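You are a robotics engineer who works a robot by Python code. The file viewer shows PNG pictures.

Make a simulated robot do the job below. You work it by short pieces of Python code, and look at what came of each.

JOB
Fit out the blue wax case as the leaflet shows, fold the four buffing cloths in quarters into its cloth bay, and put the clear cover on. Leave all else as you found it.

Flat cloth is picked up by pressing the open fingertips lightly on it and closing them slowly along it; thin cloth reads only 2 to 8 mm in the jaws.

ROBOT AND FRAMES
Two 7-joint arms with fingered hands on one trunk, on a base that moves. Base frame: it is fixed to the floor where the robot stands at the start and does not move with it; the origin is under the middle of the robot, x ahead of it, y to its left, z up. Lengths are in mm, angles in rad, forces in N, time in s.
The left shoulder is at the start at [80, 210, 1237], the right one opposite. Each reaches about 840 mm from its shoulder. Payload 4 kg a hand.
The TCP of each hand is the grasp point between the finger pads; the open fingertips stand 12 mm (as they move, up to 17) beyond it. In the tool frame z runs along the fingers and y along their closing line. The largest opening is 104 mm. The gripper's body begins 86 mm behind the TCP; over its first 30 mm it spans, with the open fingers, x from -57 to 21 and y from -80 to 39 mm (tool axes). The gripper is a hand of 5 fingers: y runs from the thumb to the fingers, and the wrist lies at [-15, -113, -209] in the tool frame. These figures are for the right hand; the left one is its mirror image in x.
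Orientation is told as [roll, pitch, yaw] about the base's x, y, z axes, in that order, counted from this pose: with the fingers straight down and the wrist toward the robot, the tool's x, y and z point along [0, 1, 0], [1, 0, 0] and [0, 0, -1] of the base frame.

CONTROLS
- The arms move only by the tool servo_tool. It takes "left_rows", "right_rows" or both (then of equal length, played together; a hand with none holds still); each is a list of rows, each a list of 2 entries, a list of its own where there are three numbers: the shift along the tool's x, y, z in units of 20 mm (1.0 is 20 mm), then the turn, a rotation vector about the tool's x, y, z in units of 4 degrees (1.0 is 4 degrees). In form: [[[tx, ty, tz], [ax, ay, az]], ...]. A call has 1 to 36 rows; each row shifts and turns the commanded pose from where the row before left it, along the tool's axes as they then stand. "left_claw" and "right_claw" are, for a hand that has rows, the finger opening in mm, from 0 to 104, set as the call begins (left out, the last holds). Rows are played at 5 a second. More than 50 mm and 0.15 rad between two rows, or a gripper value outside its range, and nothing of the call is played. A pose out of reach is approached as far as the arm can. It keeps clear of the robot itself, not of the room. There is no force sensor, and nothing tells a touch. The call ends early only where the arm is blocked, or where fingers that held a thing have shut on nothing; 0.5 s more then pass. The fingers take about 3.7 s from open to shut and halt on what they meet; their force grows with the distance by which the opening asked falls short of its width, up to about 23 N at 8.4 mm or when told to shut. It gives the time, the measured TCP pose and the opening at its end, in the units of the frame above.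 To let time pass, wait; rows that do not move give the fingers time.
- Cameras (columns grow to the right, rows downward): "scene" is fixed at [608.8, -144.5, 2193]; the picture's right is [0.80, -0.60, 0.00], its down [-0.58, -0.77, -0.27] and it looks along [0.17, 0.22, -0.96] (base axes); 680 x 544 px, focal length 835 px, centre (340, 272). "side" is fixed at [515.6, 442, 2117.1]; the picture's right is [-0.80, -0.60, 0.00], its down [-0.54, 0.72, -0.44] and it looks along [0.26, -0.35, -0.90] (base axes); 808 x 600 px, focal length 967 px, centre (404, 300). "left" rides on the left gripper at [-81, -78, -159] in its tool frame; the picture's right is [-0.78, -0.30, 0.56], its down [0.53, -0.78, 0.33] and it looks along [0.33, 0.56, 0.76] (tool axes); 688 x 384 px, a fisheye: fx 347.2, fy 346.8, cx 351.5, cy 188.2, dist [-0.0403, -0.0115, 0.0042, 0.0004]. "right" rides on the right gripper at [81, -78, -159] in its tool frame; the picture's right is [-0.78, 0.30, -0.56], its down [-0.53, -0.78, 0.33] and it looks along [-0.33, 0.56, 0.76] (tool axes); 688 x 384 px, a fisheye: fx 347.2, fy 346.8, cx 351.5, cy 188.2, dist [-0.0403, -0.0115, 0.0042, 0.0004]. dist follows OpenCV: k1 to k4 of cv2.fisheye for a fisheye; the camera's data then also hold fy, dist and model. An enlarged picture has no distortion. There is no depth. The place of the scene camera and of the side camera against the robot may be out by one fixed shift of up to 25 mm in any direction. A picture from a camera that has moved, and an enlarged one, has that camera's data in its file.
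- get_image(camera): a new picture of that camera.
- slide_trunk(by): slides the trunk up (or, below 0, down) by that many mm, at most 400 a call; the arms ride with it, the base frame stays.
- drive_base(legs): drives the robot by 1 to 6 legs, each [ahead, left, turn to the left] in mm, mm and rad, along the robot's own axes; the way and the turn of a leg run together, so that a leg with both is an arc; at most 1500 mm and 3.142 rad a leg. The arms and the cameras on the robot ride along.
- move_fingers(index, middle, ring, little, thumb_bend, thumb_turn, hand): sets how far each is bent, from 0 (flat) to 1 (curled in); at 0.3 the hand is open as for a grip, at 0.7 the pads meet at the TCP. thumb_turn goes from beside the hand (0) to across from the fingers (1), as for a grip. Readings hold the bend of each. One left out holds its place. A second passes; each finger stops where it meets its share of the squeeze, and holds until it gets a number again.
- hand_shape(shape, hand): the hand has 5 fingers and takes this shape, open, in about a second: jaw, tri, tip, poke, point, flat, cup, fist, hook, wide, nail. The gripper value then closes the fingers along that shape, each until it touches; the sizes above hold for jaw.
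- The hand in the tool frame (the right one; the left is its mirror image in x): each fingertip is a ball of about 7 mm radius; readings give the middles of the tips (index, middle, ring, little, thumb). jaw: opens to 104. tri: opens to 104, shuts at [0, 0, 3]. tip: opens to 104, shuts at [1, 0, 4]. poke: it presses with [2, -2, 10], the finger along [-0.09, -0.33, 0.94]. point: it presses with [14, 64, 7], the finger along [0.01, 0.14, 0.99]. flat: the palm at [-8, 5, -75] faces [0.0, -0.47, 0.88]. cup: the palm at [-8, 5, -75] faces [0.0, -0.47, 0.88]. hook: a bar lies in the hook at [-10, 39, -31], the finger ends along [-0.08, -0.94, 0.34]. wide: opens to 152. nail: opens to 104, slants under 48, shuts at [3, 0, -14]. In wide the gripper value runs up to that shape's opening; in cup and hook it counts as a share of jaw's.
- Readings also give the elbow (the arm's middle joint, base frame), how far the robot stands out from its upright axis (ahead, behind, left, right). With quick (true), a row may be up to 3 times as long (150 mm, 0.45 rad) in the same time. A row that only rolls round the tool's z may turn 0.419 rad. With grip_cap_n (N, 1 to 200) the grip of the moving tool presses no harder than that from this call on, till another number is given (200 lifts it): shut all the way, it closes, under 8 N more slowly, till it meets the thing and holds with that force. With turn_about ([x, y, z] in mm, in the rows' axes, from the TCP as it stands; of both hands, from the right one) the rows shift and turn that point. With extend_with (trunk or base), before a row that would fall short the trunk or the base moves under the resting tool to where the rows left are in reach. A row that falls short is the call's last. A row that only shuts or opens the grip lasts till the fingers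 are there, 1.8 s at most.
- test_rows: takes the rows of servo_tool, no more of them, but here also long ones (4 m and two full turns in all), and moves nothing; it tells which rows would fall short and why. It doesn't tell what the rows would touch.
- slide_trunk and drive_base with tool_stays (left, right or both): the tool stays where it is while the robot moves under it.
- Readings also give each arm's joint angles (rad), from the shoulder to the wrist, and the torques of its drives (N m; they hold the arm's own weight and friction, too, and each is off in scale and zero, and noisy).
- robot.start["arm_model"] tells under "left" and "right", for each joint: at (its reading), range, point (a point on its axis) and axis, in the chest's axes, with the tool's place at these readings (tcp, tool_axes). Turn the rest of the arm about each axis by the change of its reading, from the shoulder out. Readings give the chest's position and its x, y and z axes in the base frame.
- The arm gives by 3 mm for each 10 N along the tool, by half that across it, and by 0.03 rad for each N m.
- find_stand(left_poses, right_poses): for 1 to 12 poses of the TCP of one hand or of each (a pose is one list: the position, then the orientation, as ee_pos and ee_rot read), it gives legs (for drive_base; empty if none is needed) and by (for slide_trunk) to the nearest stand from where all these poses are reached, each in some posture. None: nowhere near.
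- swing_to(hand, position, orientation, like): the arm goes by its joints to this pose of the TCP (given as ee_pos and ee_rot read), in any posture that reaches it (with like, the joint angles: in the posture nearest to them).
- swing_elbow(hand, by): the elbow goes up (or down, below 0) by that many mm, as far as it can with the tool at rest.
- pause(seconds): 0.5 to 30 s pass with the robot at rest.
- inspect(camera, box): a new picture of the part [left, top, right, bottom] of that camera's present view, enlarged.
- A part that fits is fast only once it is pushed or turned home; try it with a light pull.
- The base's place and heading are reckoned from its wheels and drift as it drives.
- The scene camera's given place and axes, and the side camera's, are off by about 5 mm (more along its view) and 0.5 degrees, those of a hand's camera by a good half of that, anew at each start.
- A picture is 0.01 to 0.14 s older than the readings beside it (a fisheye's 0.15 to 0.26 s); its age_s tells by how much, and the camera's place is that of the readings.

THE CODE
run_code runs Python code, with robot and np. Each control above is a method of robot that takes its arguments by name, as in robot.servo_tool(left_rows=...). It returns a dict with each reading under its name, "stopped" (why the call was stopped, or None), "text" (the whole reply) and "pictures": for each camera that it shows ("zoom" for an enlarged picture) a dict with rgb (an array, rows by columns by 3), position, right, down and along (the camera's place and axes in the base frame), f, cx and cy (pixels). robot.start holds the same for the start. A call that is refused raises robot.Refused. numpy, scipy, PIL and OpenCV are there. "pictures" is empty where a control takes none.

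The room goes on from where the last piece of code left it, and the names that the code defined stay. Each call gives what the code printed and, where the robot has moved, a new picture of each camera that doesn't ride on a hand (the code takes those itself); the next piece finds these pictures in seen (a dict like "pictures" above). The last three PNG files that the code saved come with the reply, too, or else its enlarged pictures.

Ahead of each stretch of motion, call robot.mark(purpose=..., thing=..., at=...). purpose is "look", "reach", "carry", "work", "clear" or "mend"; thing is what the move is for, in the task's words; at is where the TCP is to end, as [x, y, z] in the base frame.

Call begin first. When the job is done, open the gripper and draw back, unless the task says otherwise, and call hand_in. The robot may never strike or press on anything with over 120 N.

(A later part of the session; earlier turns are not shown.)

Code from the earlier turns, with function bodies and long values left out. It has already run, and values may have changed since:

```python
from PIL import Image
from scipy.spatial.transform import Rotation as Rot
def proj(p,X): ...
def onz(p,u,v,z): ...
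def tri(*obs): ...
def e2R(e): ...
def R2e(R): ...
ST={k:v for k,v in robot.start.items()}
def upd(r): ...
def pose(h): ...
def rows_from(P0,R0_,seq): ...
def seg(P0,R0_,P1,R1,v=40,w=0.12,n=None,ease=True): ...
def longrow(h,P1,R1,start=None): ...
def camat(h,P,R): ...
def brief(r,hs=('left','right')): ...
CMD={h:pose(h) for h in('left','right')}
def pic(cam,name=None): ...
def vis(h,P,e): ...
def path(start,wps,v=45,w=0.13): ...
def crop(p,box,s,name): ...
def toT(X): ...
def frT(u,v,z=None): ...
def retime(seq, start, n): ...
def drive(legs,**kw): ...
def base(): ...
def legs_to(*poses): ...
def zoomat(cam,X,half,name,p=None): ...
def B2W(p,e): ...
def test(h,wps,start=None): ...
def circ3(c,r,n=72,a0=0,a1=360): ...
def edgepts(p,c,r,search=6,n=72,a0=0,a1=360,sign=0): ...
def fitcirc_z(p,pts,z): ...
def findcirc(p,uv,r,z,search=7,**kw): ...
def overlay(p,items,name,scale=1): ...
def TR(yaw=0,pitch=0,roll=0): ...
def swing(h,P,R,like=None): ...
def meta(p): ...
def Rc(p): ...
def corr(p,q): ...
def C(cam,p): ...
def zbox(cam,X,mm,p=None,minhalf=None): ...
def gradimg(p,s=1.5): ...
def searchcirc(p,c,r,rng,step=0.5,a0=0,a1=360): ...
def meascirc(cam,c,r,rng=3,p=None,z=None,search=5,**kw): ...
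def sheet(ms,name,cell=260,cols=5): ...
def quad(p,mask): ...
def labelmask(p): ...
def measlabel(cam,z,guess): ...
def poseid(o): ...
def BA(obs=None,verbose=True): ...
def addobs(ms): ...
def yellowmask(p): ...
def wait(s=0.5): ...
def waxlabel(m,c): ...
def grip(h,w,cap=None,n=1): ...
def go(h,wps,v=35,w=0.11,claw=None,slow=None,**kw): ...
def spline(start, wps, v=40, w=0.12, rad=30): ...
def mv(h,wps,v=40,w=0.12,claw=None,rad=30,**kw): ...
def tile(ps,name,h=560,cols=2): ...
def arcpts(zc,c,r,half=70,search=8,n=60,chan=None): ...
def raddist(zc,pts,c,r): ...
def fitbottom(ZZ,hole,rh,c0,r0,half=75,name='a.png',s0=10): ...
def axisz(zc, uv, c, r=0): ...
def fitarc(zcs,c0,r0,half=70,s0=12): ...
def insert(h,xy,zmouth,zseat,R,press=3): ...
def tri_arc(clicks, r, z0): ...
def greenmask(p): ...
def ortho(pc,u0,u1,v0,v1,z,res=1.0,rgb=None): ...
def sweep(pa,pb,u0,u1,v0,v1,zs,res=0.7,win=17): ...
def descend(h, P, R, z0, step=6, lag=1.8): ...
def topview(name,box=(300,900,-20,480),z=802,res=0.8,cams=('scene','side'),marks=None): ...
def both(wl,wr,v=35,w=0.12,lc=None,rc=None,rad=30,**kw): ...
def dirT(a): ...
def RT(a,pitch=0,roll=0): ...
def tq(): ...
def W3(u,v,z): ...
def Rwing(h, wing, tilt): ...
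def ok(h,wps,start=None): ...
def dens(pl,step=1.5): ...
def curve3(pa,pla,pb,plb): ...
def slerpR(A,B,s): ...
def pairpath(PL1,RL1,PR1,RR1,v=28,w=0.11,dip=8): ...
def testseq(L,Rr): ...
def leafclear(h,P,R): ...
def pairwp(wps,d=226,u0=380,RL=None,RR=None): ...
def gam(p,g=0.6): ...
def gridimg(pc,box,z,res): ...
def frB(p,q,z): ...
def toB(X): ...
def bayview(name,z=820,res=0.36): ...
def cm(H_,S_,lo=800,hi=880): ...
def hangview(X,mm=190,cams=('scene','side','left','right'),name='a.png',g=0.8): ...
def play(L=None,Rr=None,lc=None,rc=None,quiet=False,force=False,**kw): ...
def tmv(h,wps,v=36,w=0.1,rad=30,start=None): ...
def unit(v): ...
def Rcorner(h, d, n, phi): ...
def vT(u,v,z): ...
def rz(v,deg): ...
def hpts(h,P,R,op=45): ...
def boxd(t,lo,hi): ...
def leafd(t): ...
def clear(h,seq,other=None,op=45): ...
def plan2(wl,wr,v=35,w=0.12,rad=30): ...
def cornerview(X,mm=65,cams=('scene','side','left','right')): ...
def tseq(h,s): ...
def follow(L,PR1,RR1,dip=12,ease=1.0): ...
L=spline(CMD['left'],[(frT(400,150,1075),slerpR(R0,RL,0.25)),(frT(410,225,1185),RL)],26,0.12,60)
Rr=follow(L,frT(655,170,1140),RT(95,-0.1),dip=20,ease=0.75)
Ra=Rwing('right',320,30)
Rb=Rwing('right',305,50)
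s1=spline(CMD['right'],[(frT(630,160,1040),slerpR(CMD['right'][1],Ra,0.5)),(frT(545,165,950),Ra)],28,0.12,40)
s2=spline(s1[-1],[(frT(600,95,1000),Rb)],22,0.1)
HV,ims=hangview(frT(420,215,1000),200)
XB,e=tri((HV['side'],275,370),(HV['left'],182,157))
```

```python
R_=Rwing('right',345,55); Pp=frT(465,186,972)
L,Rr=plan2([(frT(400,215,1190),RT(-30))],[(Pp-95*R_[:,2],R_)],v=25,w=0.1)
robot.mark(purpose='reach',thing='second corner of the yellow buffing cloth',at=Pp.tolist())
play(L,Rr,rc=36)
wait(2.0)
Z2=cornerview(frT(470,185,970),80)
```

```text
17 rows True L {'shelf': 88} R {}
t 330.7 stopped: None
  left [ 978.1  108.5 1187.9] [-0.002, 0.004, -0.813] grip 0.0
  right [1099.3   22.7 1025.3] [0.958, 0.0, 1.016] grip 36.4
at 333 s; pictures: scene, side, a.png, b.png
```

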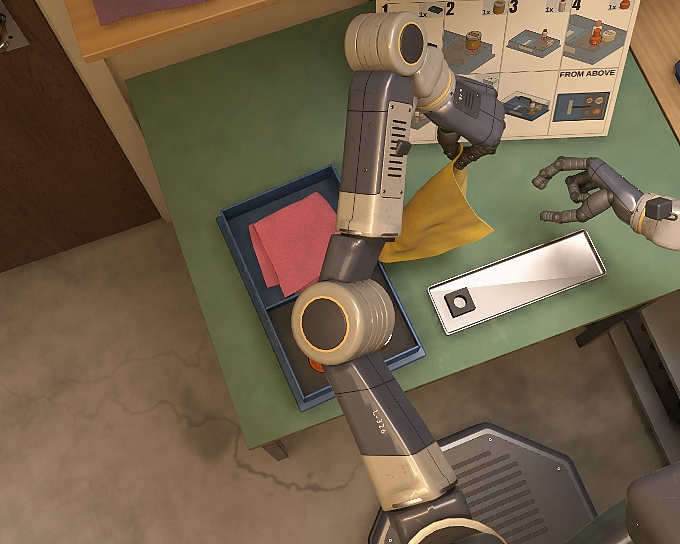

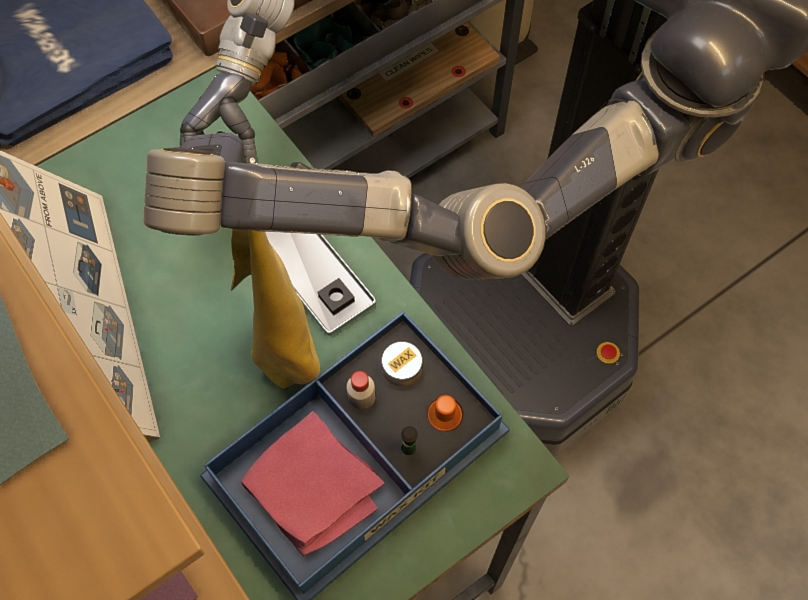

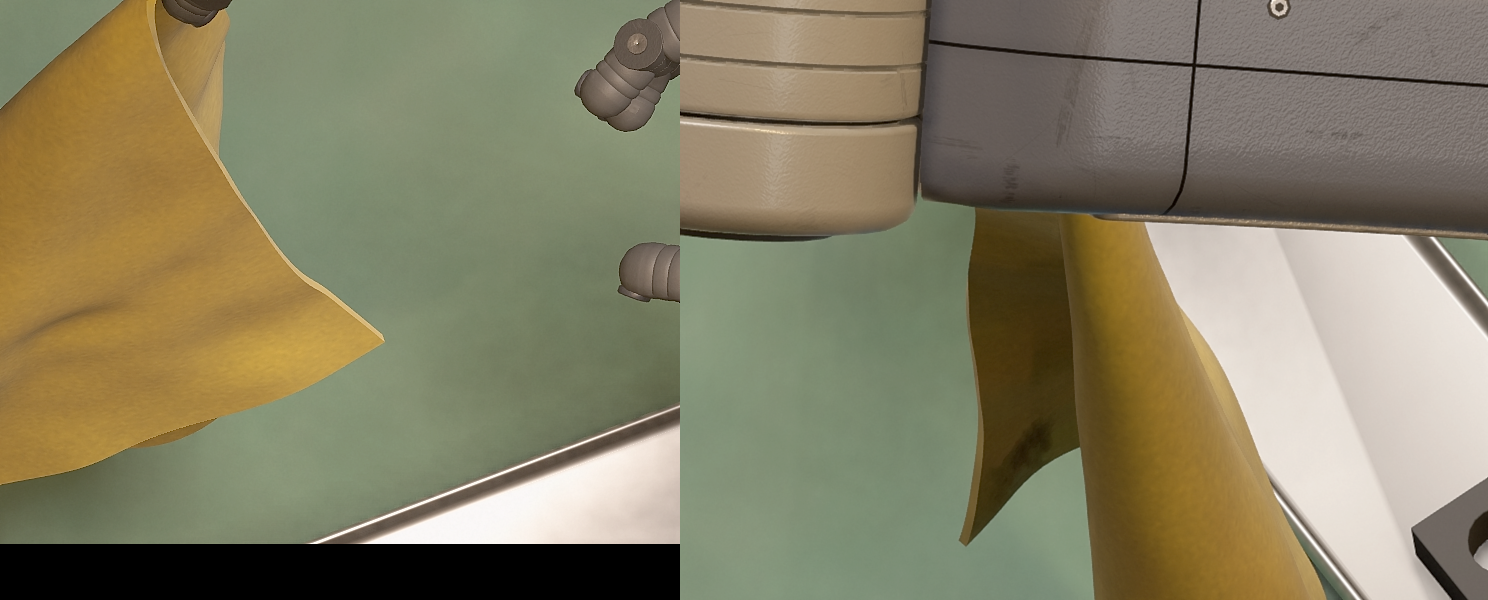

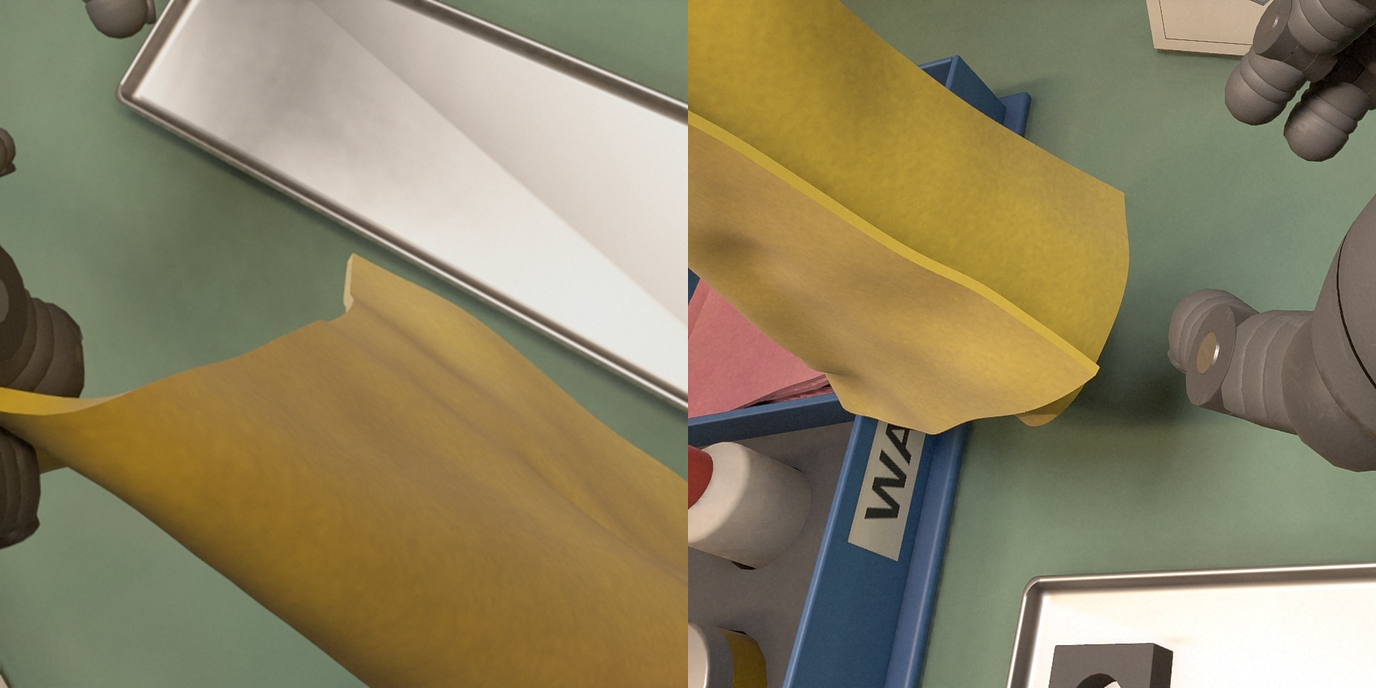

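```python
XB,e=tri((Z2['scene'],384,339),(Z2['left'],352,255),(Z2['right'],411,369)); print(toT(XB),e)
XA,e=tri((Z2['side'],283,543),(Z2['right'],436,193)); print(toT(XA),e)
up_s=[(384,339),(350,312),(320,290),(295,272),(260,225),(225,175),(195,125),(170,75)]
up_r=[(411,369),(350,328),(300,293),(220,253),(150,210),(80,165),(0,118)]
dn_s=[(384,339),(350,362),(310,386),(260,406),(210,420),(150,440)]
dn_r=[(411,369),(375,398),(335,414),(290,420),(245,434),(205,424),(165,412)]
for t,d in curve3(Z2['scene'],up_s,Z2['right'],up_r): print(np.round(t,1),round(d,1))
print()
for t,d in curve3(Z2['scene'],dn_s,Z2['right'],dn_r): print(np.round(t,1),round(d,1))
print(toT(pose('left')[0]),np.linalg.norm(XB-pose('left')[0]))
```

```text
[475.12 164.38 963.19] [0.71 0.45 0.37]
[451.22 243.59 926.74] [0.02 0.02]
[474.6 164.  966.8] 0.1
[463.1 170.1 984.9] 0.1
[ 452.4  174.4 1002.5] 0.0
[ 442.9  177.2 1019.1] 0.1
[ 428.2  182.5 1056.4] 0.0
[ 420.3  191.6 1064.8] 10.0
[ 415.9  201.5 1063.1] 23.3
[ 412.5  210.7 1062.3] 36.7

[475.4 164.2 963.8] 0.9
[466.  163.6 955.8] 0.1
[454.5 162.8 947.7] 0.0
[441.2 164.6 937.7] 0.1
[429.2 168.9 924.6] 0.1
[412.3 171.5 915.6] 0.0
[ 402.39  214.6  1187.7 ] 241.27779708965122
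at 333 s; pictures: none, as the robot has not moved
```

```python
dB=unit([-0.98,0.14,0.16]); R_=Rcorner('right',W3(*dB),W3(0.1,0.97,-0.12),45)
Pp=frT(*(np.array([475,164,964.5])+24*dB))-3*R_[:,2]
s=spline(CMD['right'],[(Pp-40*R_[:,2],R_),(Pp,R_)],18,0.1,20); print(clear('right',s,[CMD['left']],36))
play(None,s)
wait(0.5)
Z3=cornerview(Pp,45)
```

```text
{'hand': 118}
t 336.0 stopped: None
  right [1017.3   48.4  968. ] [0.948, 0.124, 1.154] grip 36.4
at 337 s; pictures: scene, side, a.png, b.png
```

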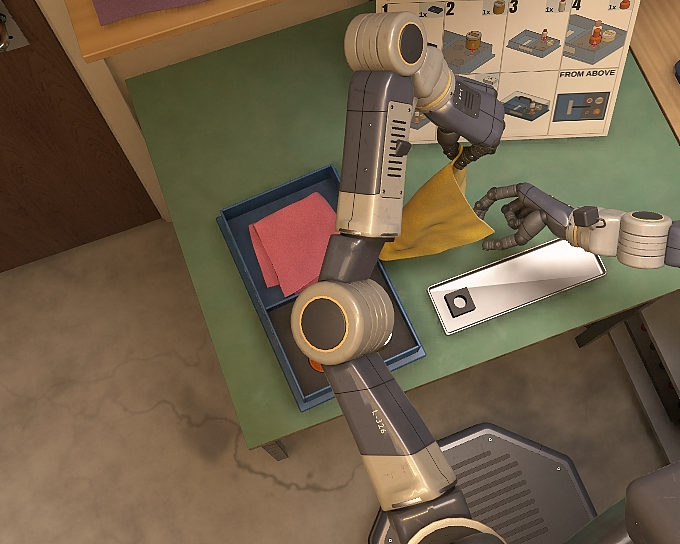

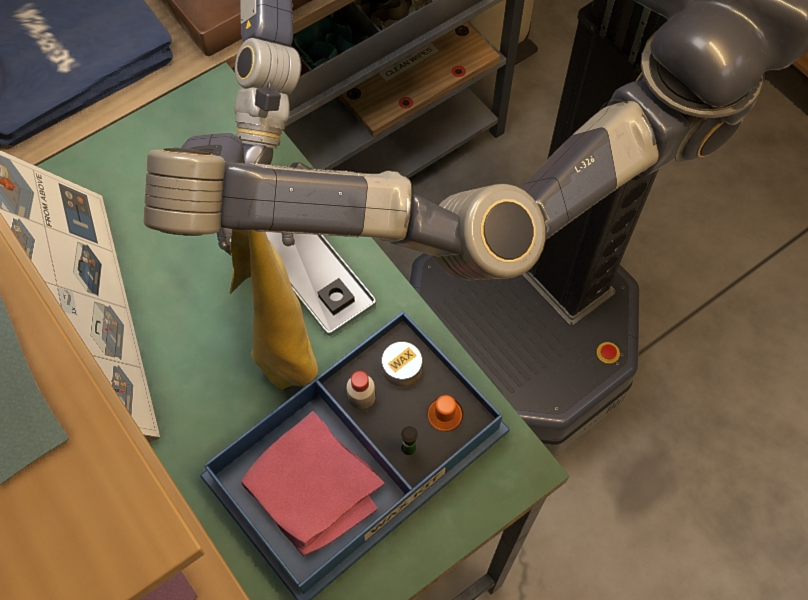

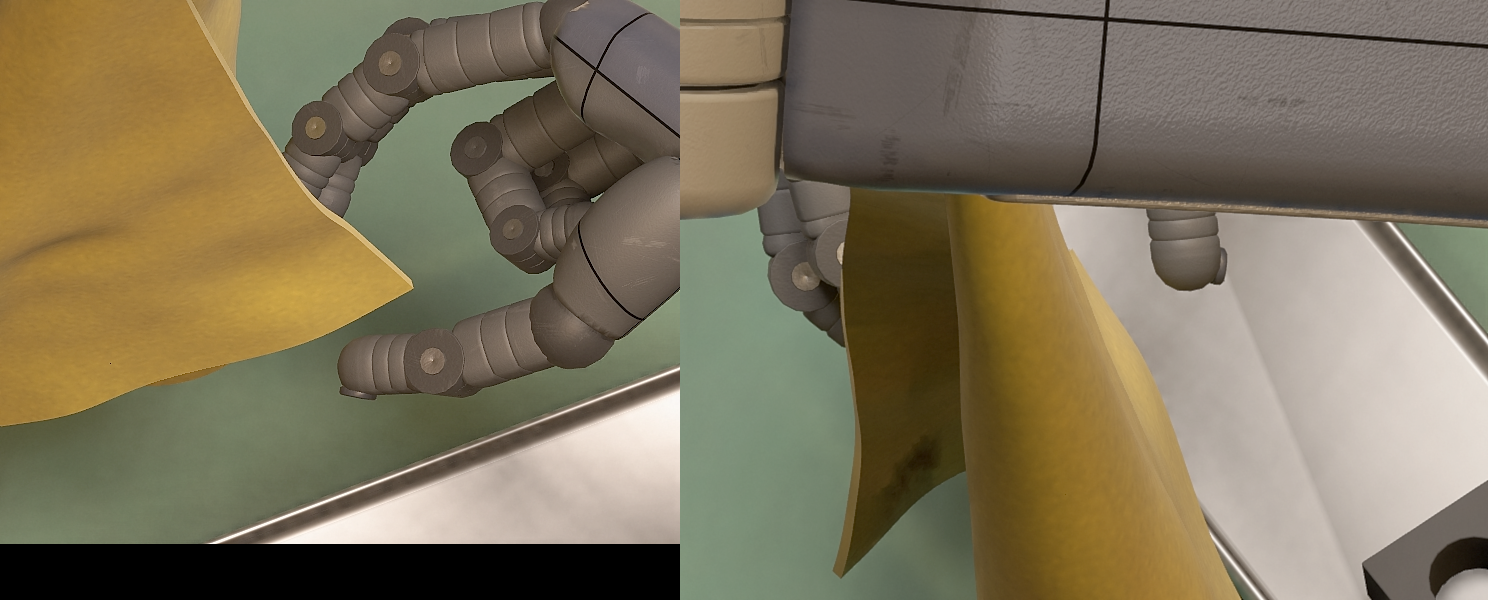

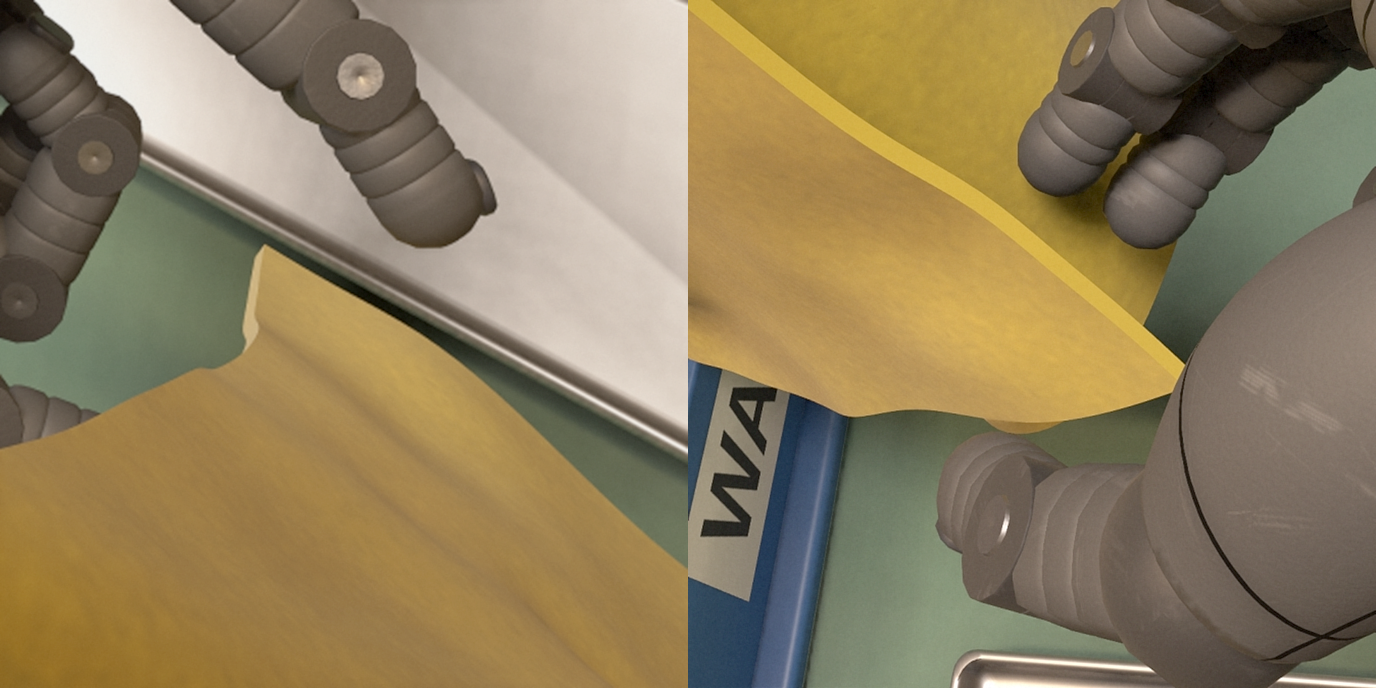

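```python
grip('right',0,cap=15,n=7)
RL=Rwing('left',178,5); RR=Rwing('right',362,8)
L,Rr=pairpath(frT(374,172,1100),RL,frT(612,172,1100),RR,v=26,w=0.12,dip=8)
print(len(L),testseq(L,Rr),clear('left',L,Rr,0),clear('right',Rr,None,0))
robot.mark(purpose='work',thing='fold the yellow buffing cloth in half',at=frT(612,172,1100).tolist())
play(L,Rr)
wait(1.2)
HV,ims=hangview(frT(493,172,960),200)
Image.fromarray(ims[0]).save('a.png');Image.fromarray(ims[1]).save('b.png');Image.fromarray(np.hstack(ims[2:])).save('c.png')
```

```text
t 340.1 None grip 0.0 [[8.1, 3.0, 4.5], [-9.4, 1.9, 5.4], [-25.9, -5.1, -64.9], [-37.2, -5.9, -69.8], [1.2, -8.5, 3.9]]
19 True {'shelf': 92, 'hand': 66} {}
t 345.6 stopped: None
  left [ 940.2   74.8 1097.4] [-0.086, -0.002, 1.248] grip 0.0
  right [1169.4    7.4 1098.8] [0.138, 0.003, 1.307] grip 0.0
at 347 s; pictures: scene, side, a.png, b.png, c.png
```

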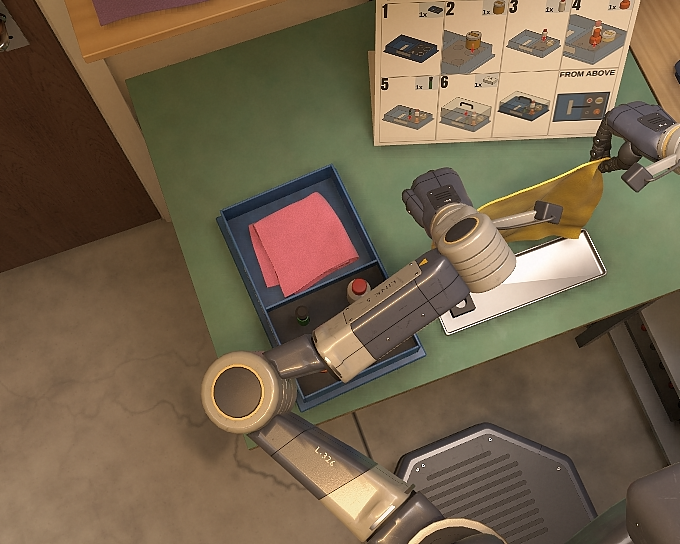

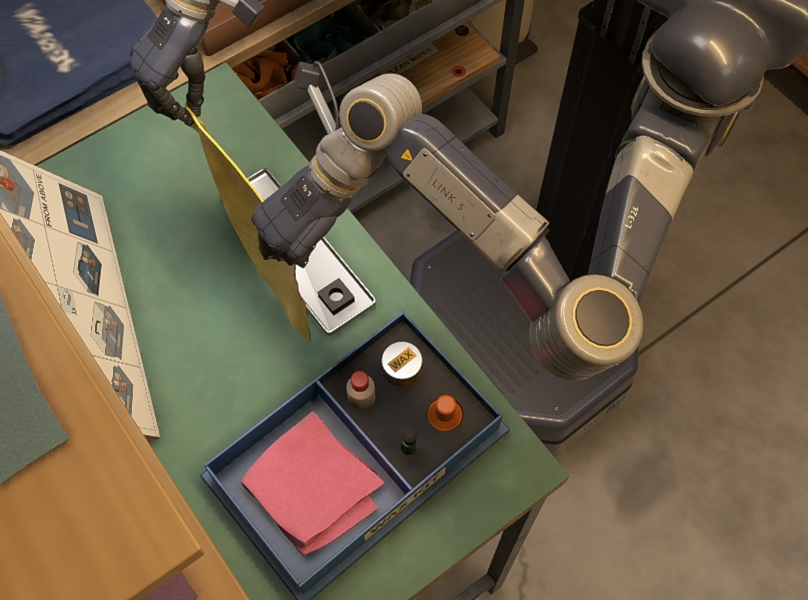

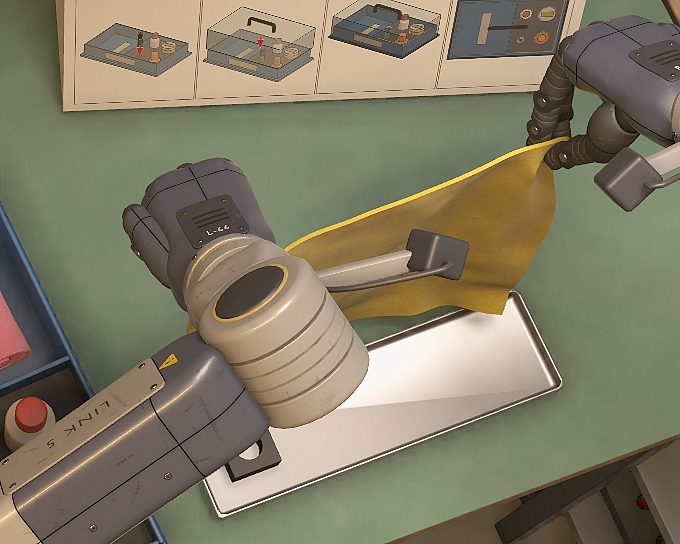

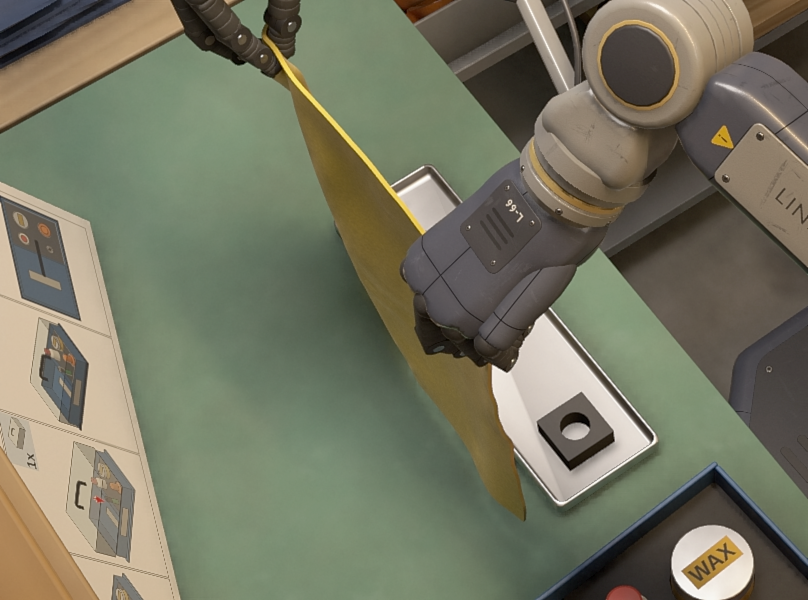

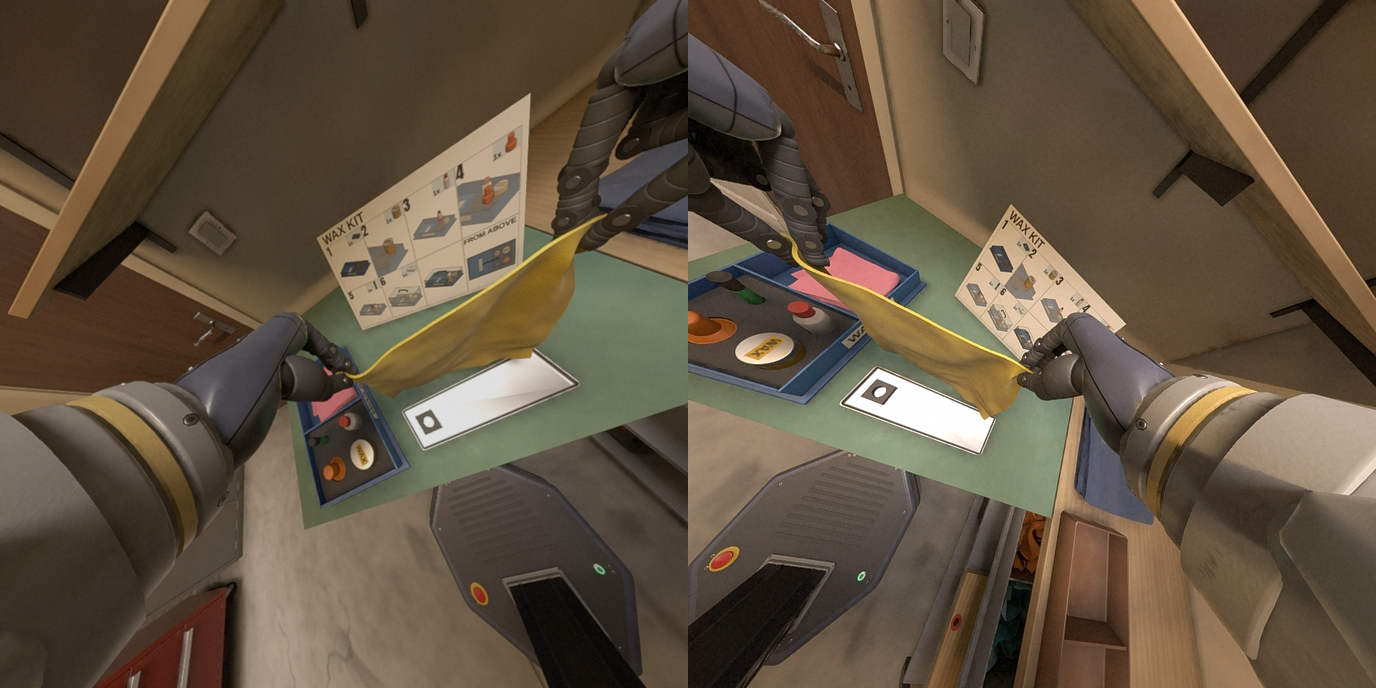

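```python
X1,e=tri((HV['scene'],503,315),(HV['left'],531,357),(HV['right'],297,419)); print(toT(X1),e)
X2,e=tri((HV['side'],525,520),(HV['right'],184,338)); print(toT(X2),e)
Z3=cornerview(X2+[0,0,10],60)
```

```text
[638.34 130.55 839.11] [2.28 1.04 2.72]
[352.01 179.94 872.7 ] [0.5 0.5]
at 347 s; pictures: a.png, b.png
```

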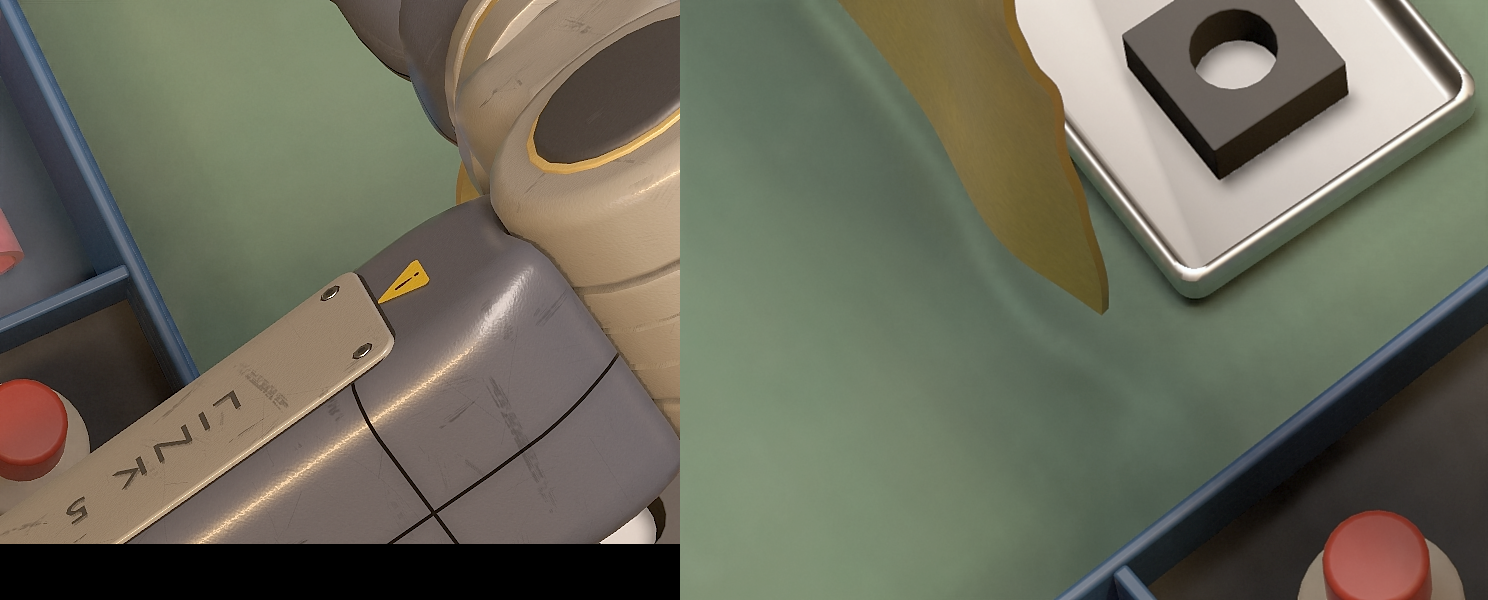

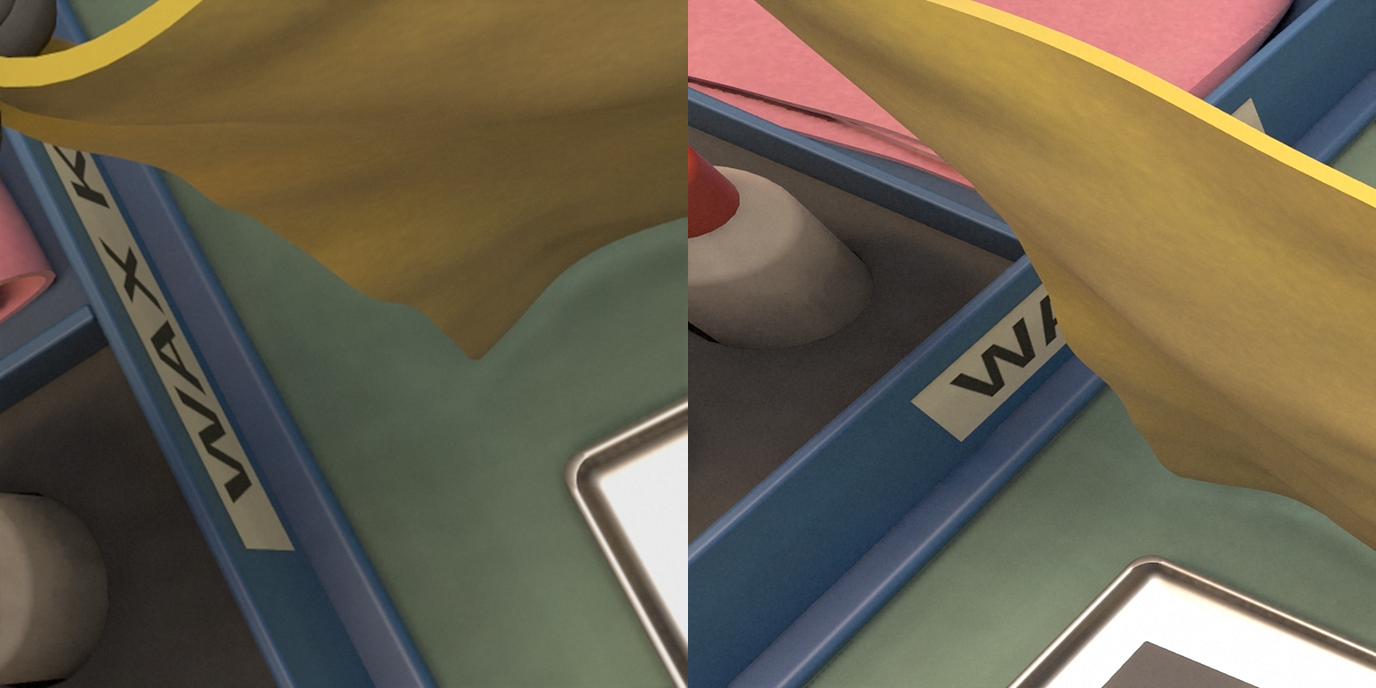

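```python
X2,e=tri((Z3['side'],425,314),(Z3['left'],478,359),(Z3['right'],484,474)); print(toT(X2),e)
wl=[(frT(374,190,1088),RL),(frT(375,216,1052),RL),(frT(380,345,940),RL)]
wr=[(frT(612,196,1088),RR),(frT(613,224,1052),RR),(frT(617,328,940),RR)]
L,Rr=plan2(wl,wr,v=18,w=0.1,rad=24); print(clear('right',Rr[-1:],None,0),leafclear('right',*Rr[-1]))
play(L,Rr)
wait(0.6)
TVw=topview('t.png',box=(300,720,90,400),z=805,res=0.6)
```

```text
[367.57 168.   832.96] [1.34 0.52 1.13]
15 rows True L {'case': 101, 'leaf': 95, 'hand': 66} R {'leaf': 45}
{'leaf': 51} 25.4279301850939
t 351.0 stopped: None
  left [995.3 239.4 937.7] [-0.086, 0.0, 1.246] grip 0.0
  right [1220.6  155.5  938.2] [0.138, -0.002, 1.307] grip 0.0
at 352 s; pictures: scene, side, t.png
```

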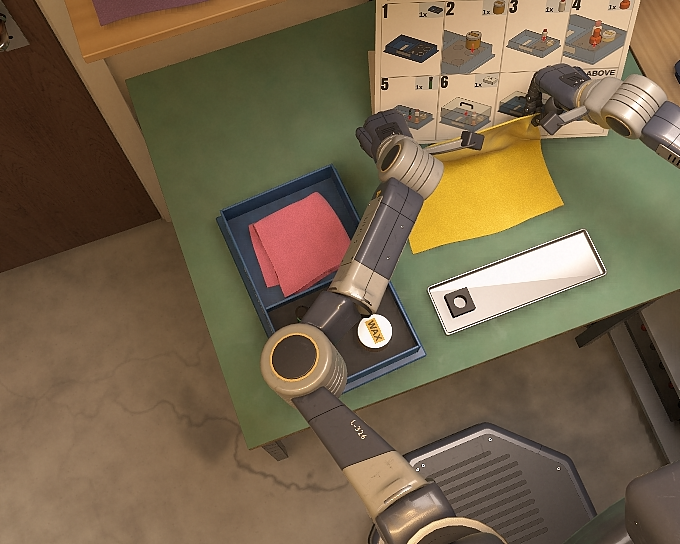

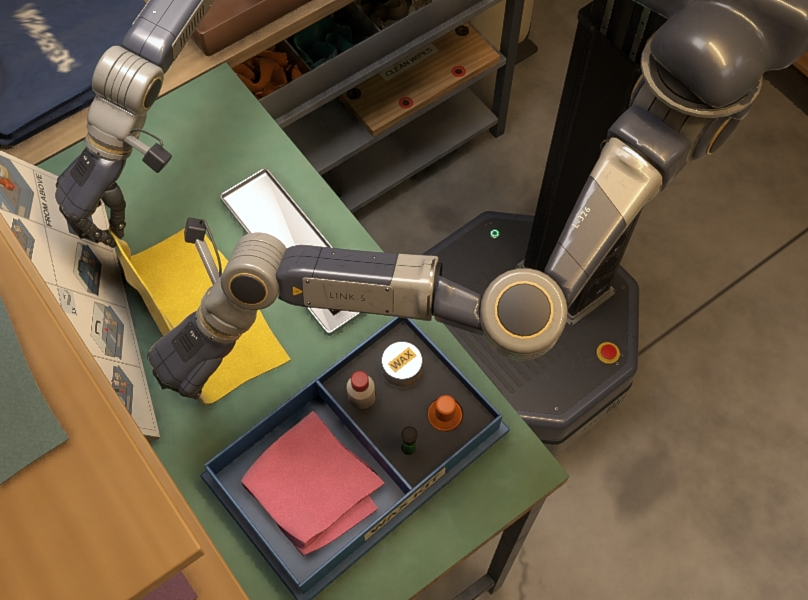

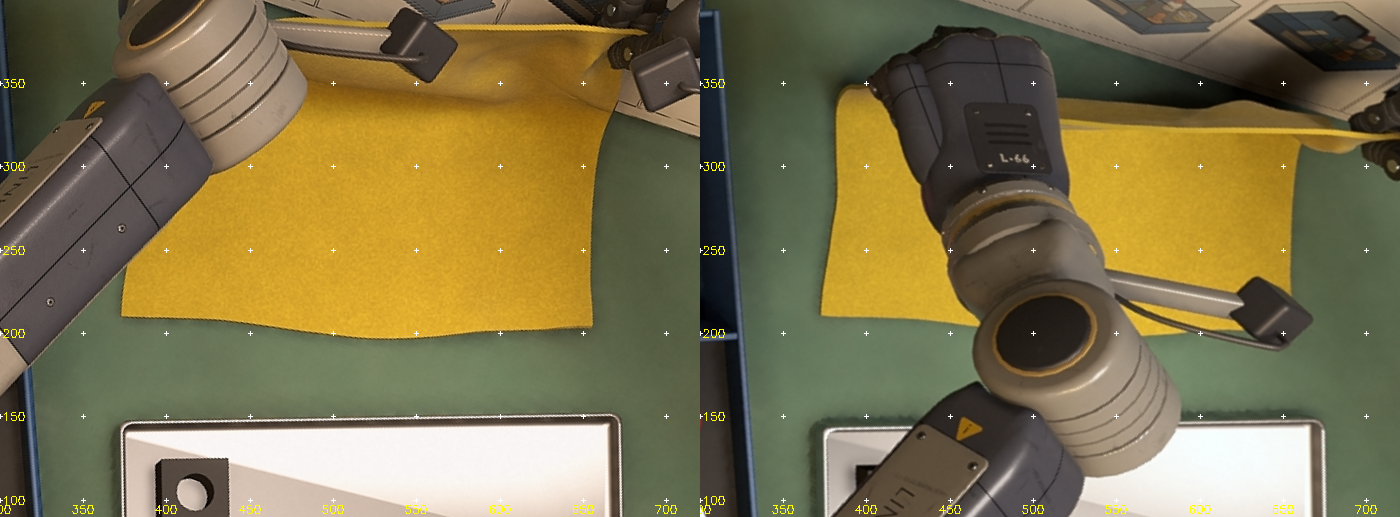

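```python
def leanv(R,ang): return Rot.from_rotvec(W3(1,0,0)*ang).as_matrix()@R   # +: fingers point away from the robot
print(toT(frT(0,0,0)+leanv(RL,0.25)[:,2]*100))
def foldback(cL,cR,dv=29,du=19,zend=823):
    RL2,RR2=leanv(RL,0.25),leanv(RR,0.25); out=[]
    for h,c,sg,R0_,R2_ in(('left',cL,1,RL,RL2),('right',cR,-1,RR,RR2)):
        t0=toT(CMD[h][0]); ue=c[0]+sg*du; w=[]
        for f,dv_,z in[(0.3,106,926),(0.6,74,906),(0.85,46,873),(1,dv+3,843),(1,dv,zend)]:
            w.append((frT(t0[0]+(ue-t0[0])*f,c[1]+dv_,z),slerpR(R0_,R2_,f)))
        out.append(w)
    return plan2(*out,v=16,w=0.1,rad=16)
L,Rr=foldback((373,210),(655,204))
robot.mark(purpose='work',thing='fold the yellow buffing cloth in half',at=Rr[-1][0].tolist())
play(L,Rr)
wait(0.5)
TVw=topview('t.png',box=(300,720,90,400),z=808,res=0.6)
a_=zbox('left',frT(385,225,815),55); b_=zbox('right',frT(645,220,815),55)
Image.fromarray(np.hstack([gam(a_,0.8),gam(b_,0.8)])).save('b.png')
```

```text
[  8.71  24.35 -96.6 ]
12 rows True L {'table': 1, 'tray': 31, 'case': 37, 'parts': 30, 'leaf': 99, 'hand': 68} R {'table': 1, 'tray': 26, 'leaf': 48}
t 354.4 stopped: None
  left [976.1 134.7 821.7] [-0.077, -0.251, 1.246] grip 0.0
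  right [1210.2   58.7  821.4] [0.126, -0.251, 1.318] grip 0.0
at 355 s; pictures: scene, side, t.png, b.png
```

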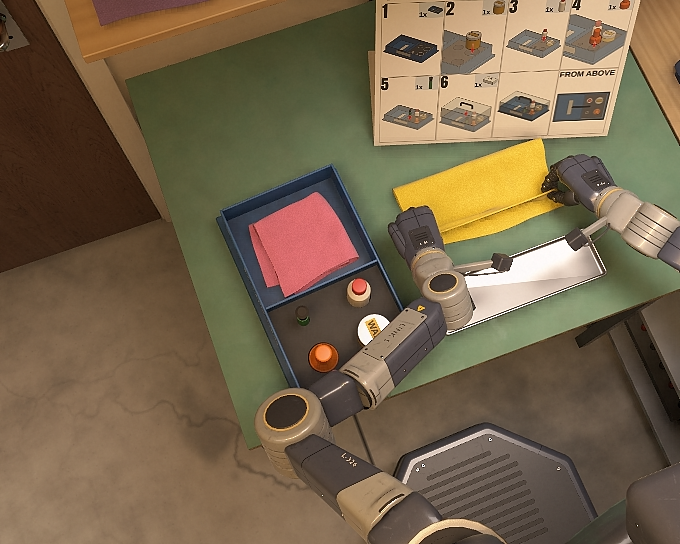

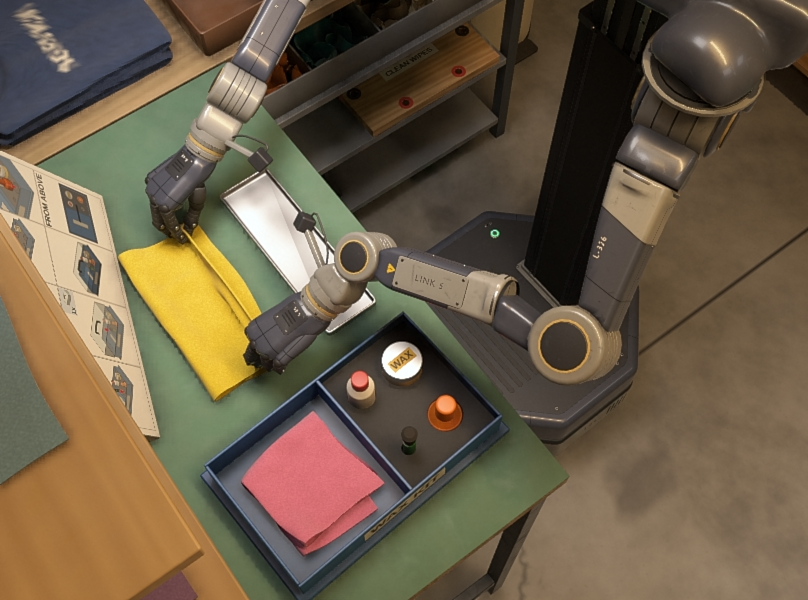

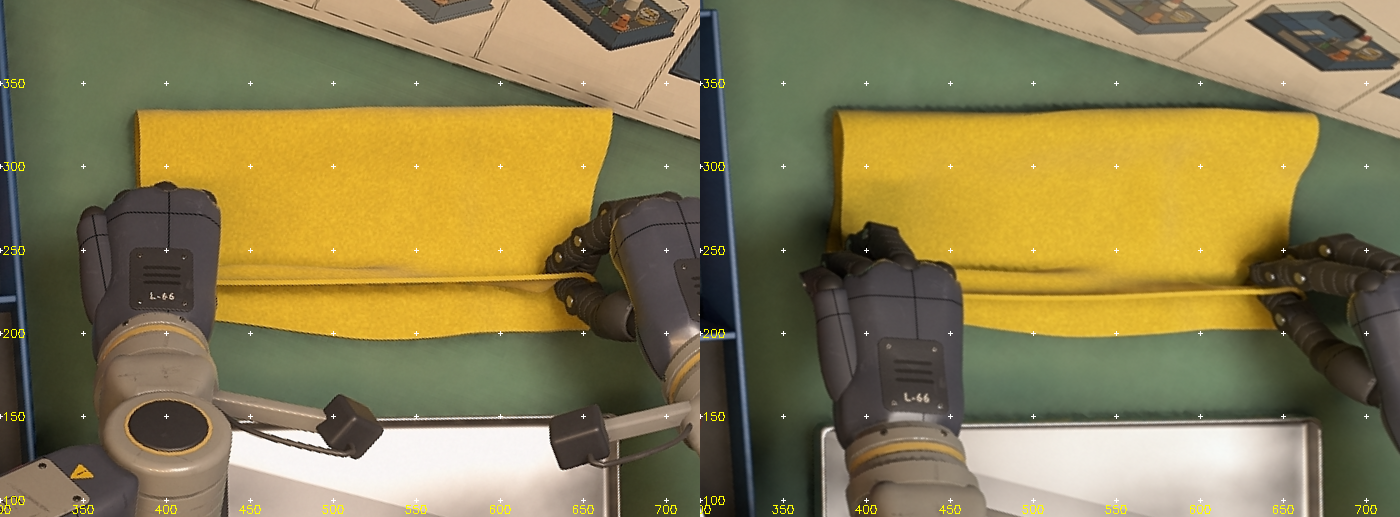

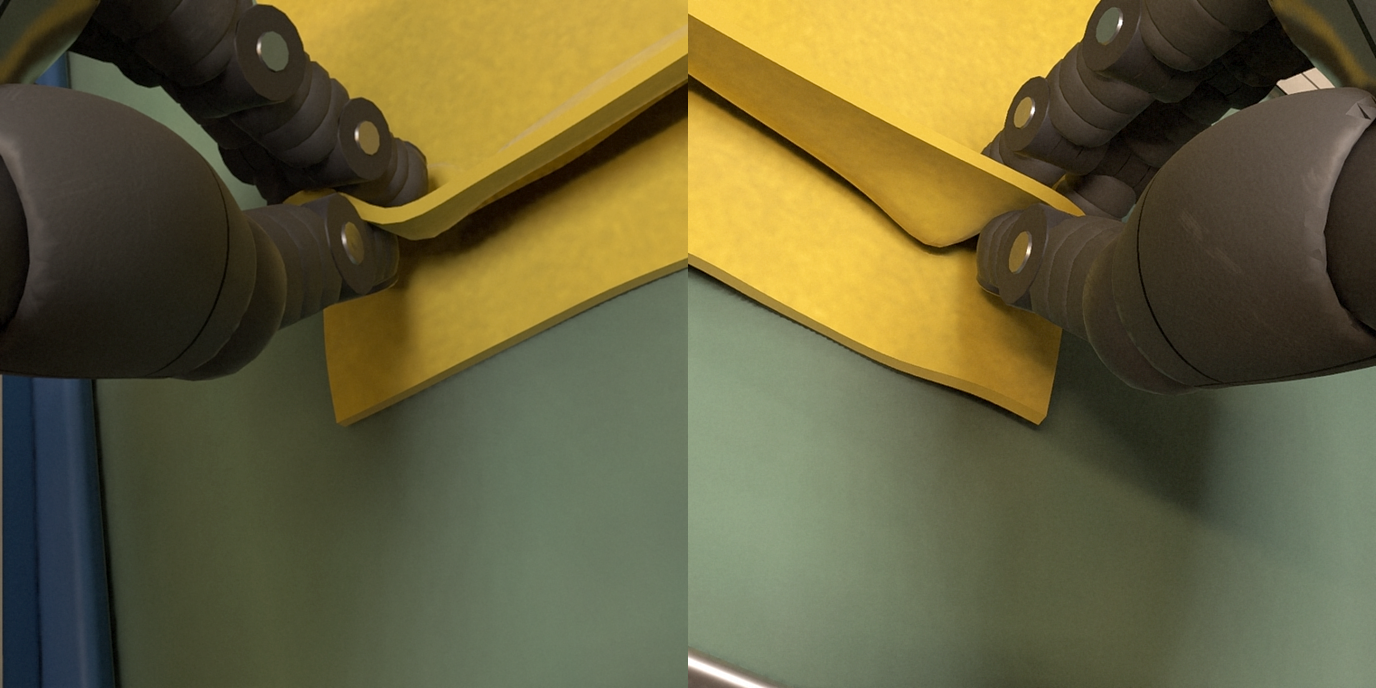

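```python
robot.mark(purpose='clear',thing='yellow buffing cloth',at=frT(720,200,930).tolist())
(PL,RLc),(PR,RRc)=CMD['left'],CMD['right']
play([(PL+[0,0,2],RLc),(PL+[0,0,4],RLc),(PL+[0,0,5],RLc),(PL+[0,0,5],RLc)],[(PR+[0,0,2],RRc),(PR+[0,0,4],RRc),(PR+[0,0,5],RRc),(PR+[0,0,5],RRc)],lc=26,rc=26,quiet=True)
wl=[(PL+W3(-30,-4,16),RLc),(PL+W3(-38,-4,60),RLc),(frT(395,235,960),RT(55))]
wr=[(PR+W3(32,-4,14),RRc),(PR+W3(55,-15,55),RRc),(frT(760,150,950),RT(85))]
L,Rr=plan2(wl,wr,v=20,w=0.1,rad=16)
play(L,Rr)
wait(0.6)
TVw=topview('t.png',box=(300,720,90,400),z=808,res=0.6)
```

```text
12 rows True L {'table': 9, 'tray': 34, 'case': 35, 'parts': 16, 'hand': 91} R {'table': 9, 'tray': 28, 'leaf': 69}
t 359.2 stopped: None
  left [978.2 130.1 957.6] [0.004, 0.0, 0.675] grip 26.8
  right [1305.4  -56.8  948.4] [0.0, -0.003, 1.192] grip 27.7
at 360 s; pictures: scene, side, t.png
```

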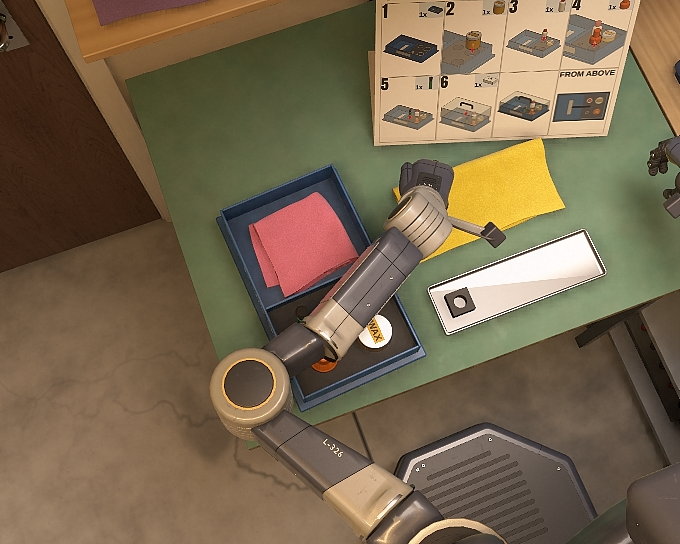

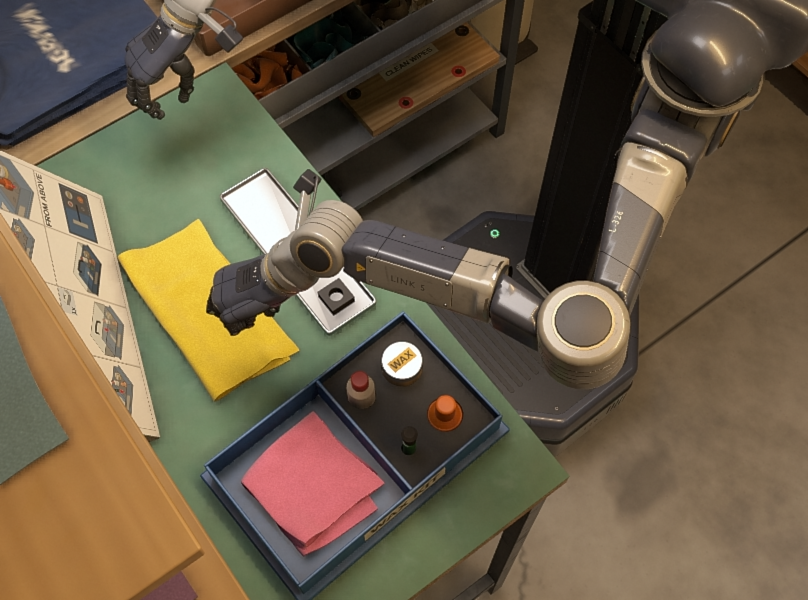

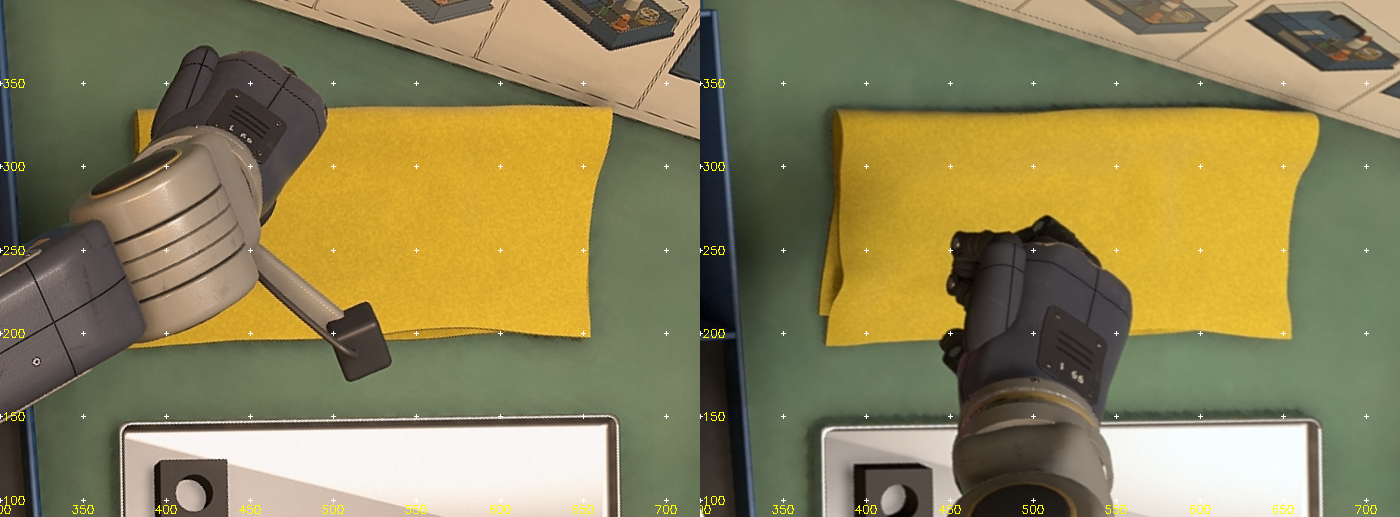

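```python
cS=(517,266); R=RT(0.5)
robot.mark(purpose='reach',thing='yellow buffing cloth, middle of the strip',at=frT(*cS,814.5).tolist())
s=spline(CMD['left'],[(frT(500,260,900),RT(8)),(frT(*cS,850),R),(frT(*cS,824),R)],24,0.12,24); print(clear('left',s,[CMD['right']],58))
play(s,None,lc=58)
go('left',[(frT(*cS,814.5),R)],v=5)
wait(0.5); print(toT(pose('left')[0]),ST['left_fingertips'])
a_=zbox('left',frT(*cS,810),70); Image.fromarray(gam(a_,0.8)).save('b.png')
```

```text
{'table': 9, 'tray': 100, 'case': 110, 'parts': 97, 'leaf': 75}
left hand would fall short: row 10 (row 10: joint 4 at its end (1 is at the shoulder); short by 13.0 mm and 0.017 rad; the last pose is in reach with the trunk moved by -50.0 mm; with extend_with the robot looks for a place from which the rows are in reach)
left fingertips at the last pose, as now bent (base frame): [[1121.0, 111.0, 818.0], [1126.0, 128.0, 818.0], [1104.0, 151.0, 878.0], [1106.0, 162.0, 884.0], [1084.0, 131.0, 819.0]]
Traceback (most recent call last):
  File "code149", line 5, in <module>
    play(s,None,lc=58)
    ~~~~^^^^^^^^^^^^^^
  File "code126", line 4, in play
    if not force and not testseq(L,Rr): raise RuntimeError('rows fall short; nothing moved')
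                                        ^^^^^^^^^^^^^^^^^^^^^^^^^^^^^^^^^^^^^^^^^^^^^^^^^^^^
RuntimeError: rows fall short; nothing moved
at 360 s; pictures: scene, side
```

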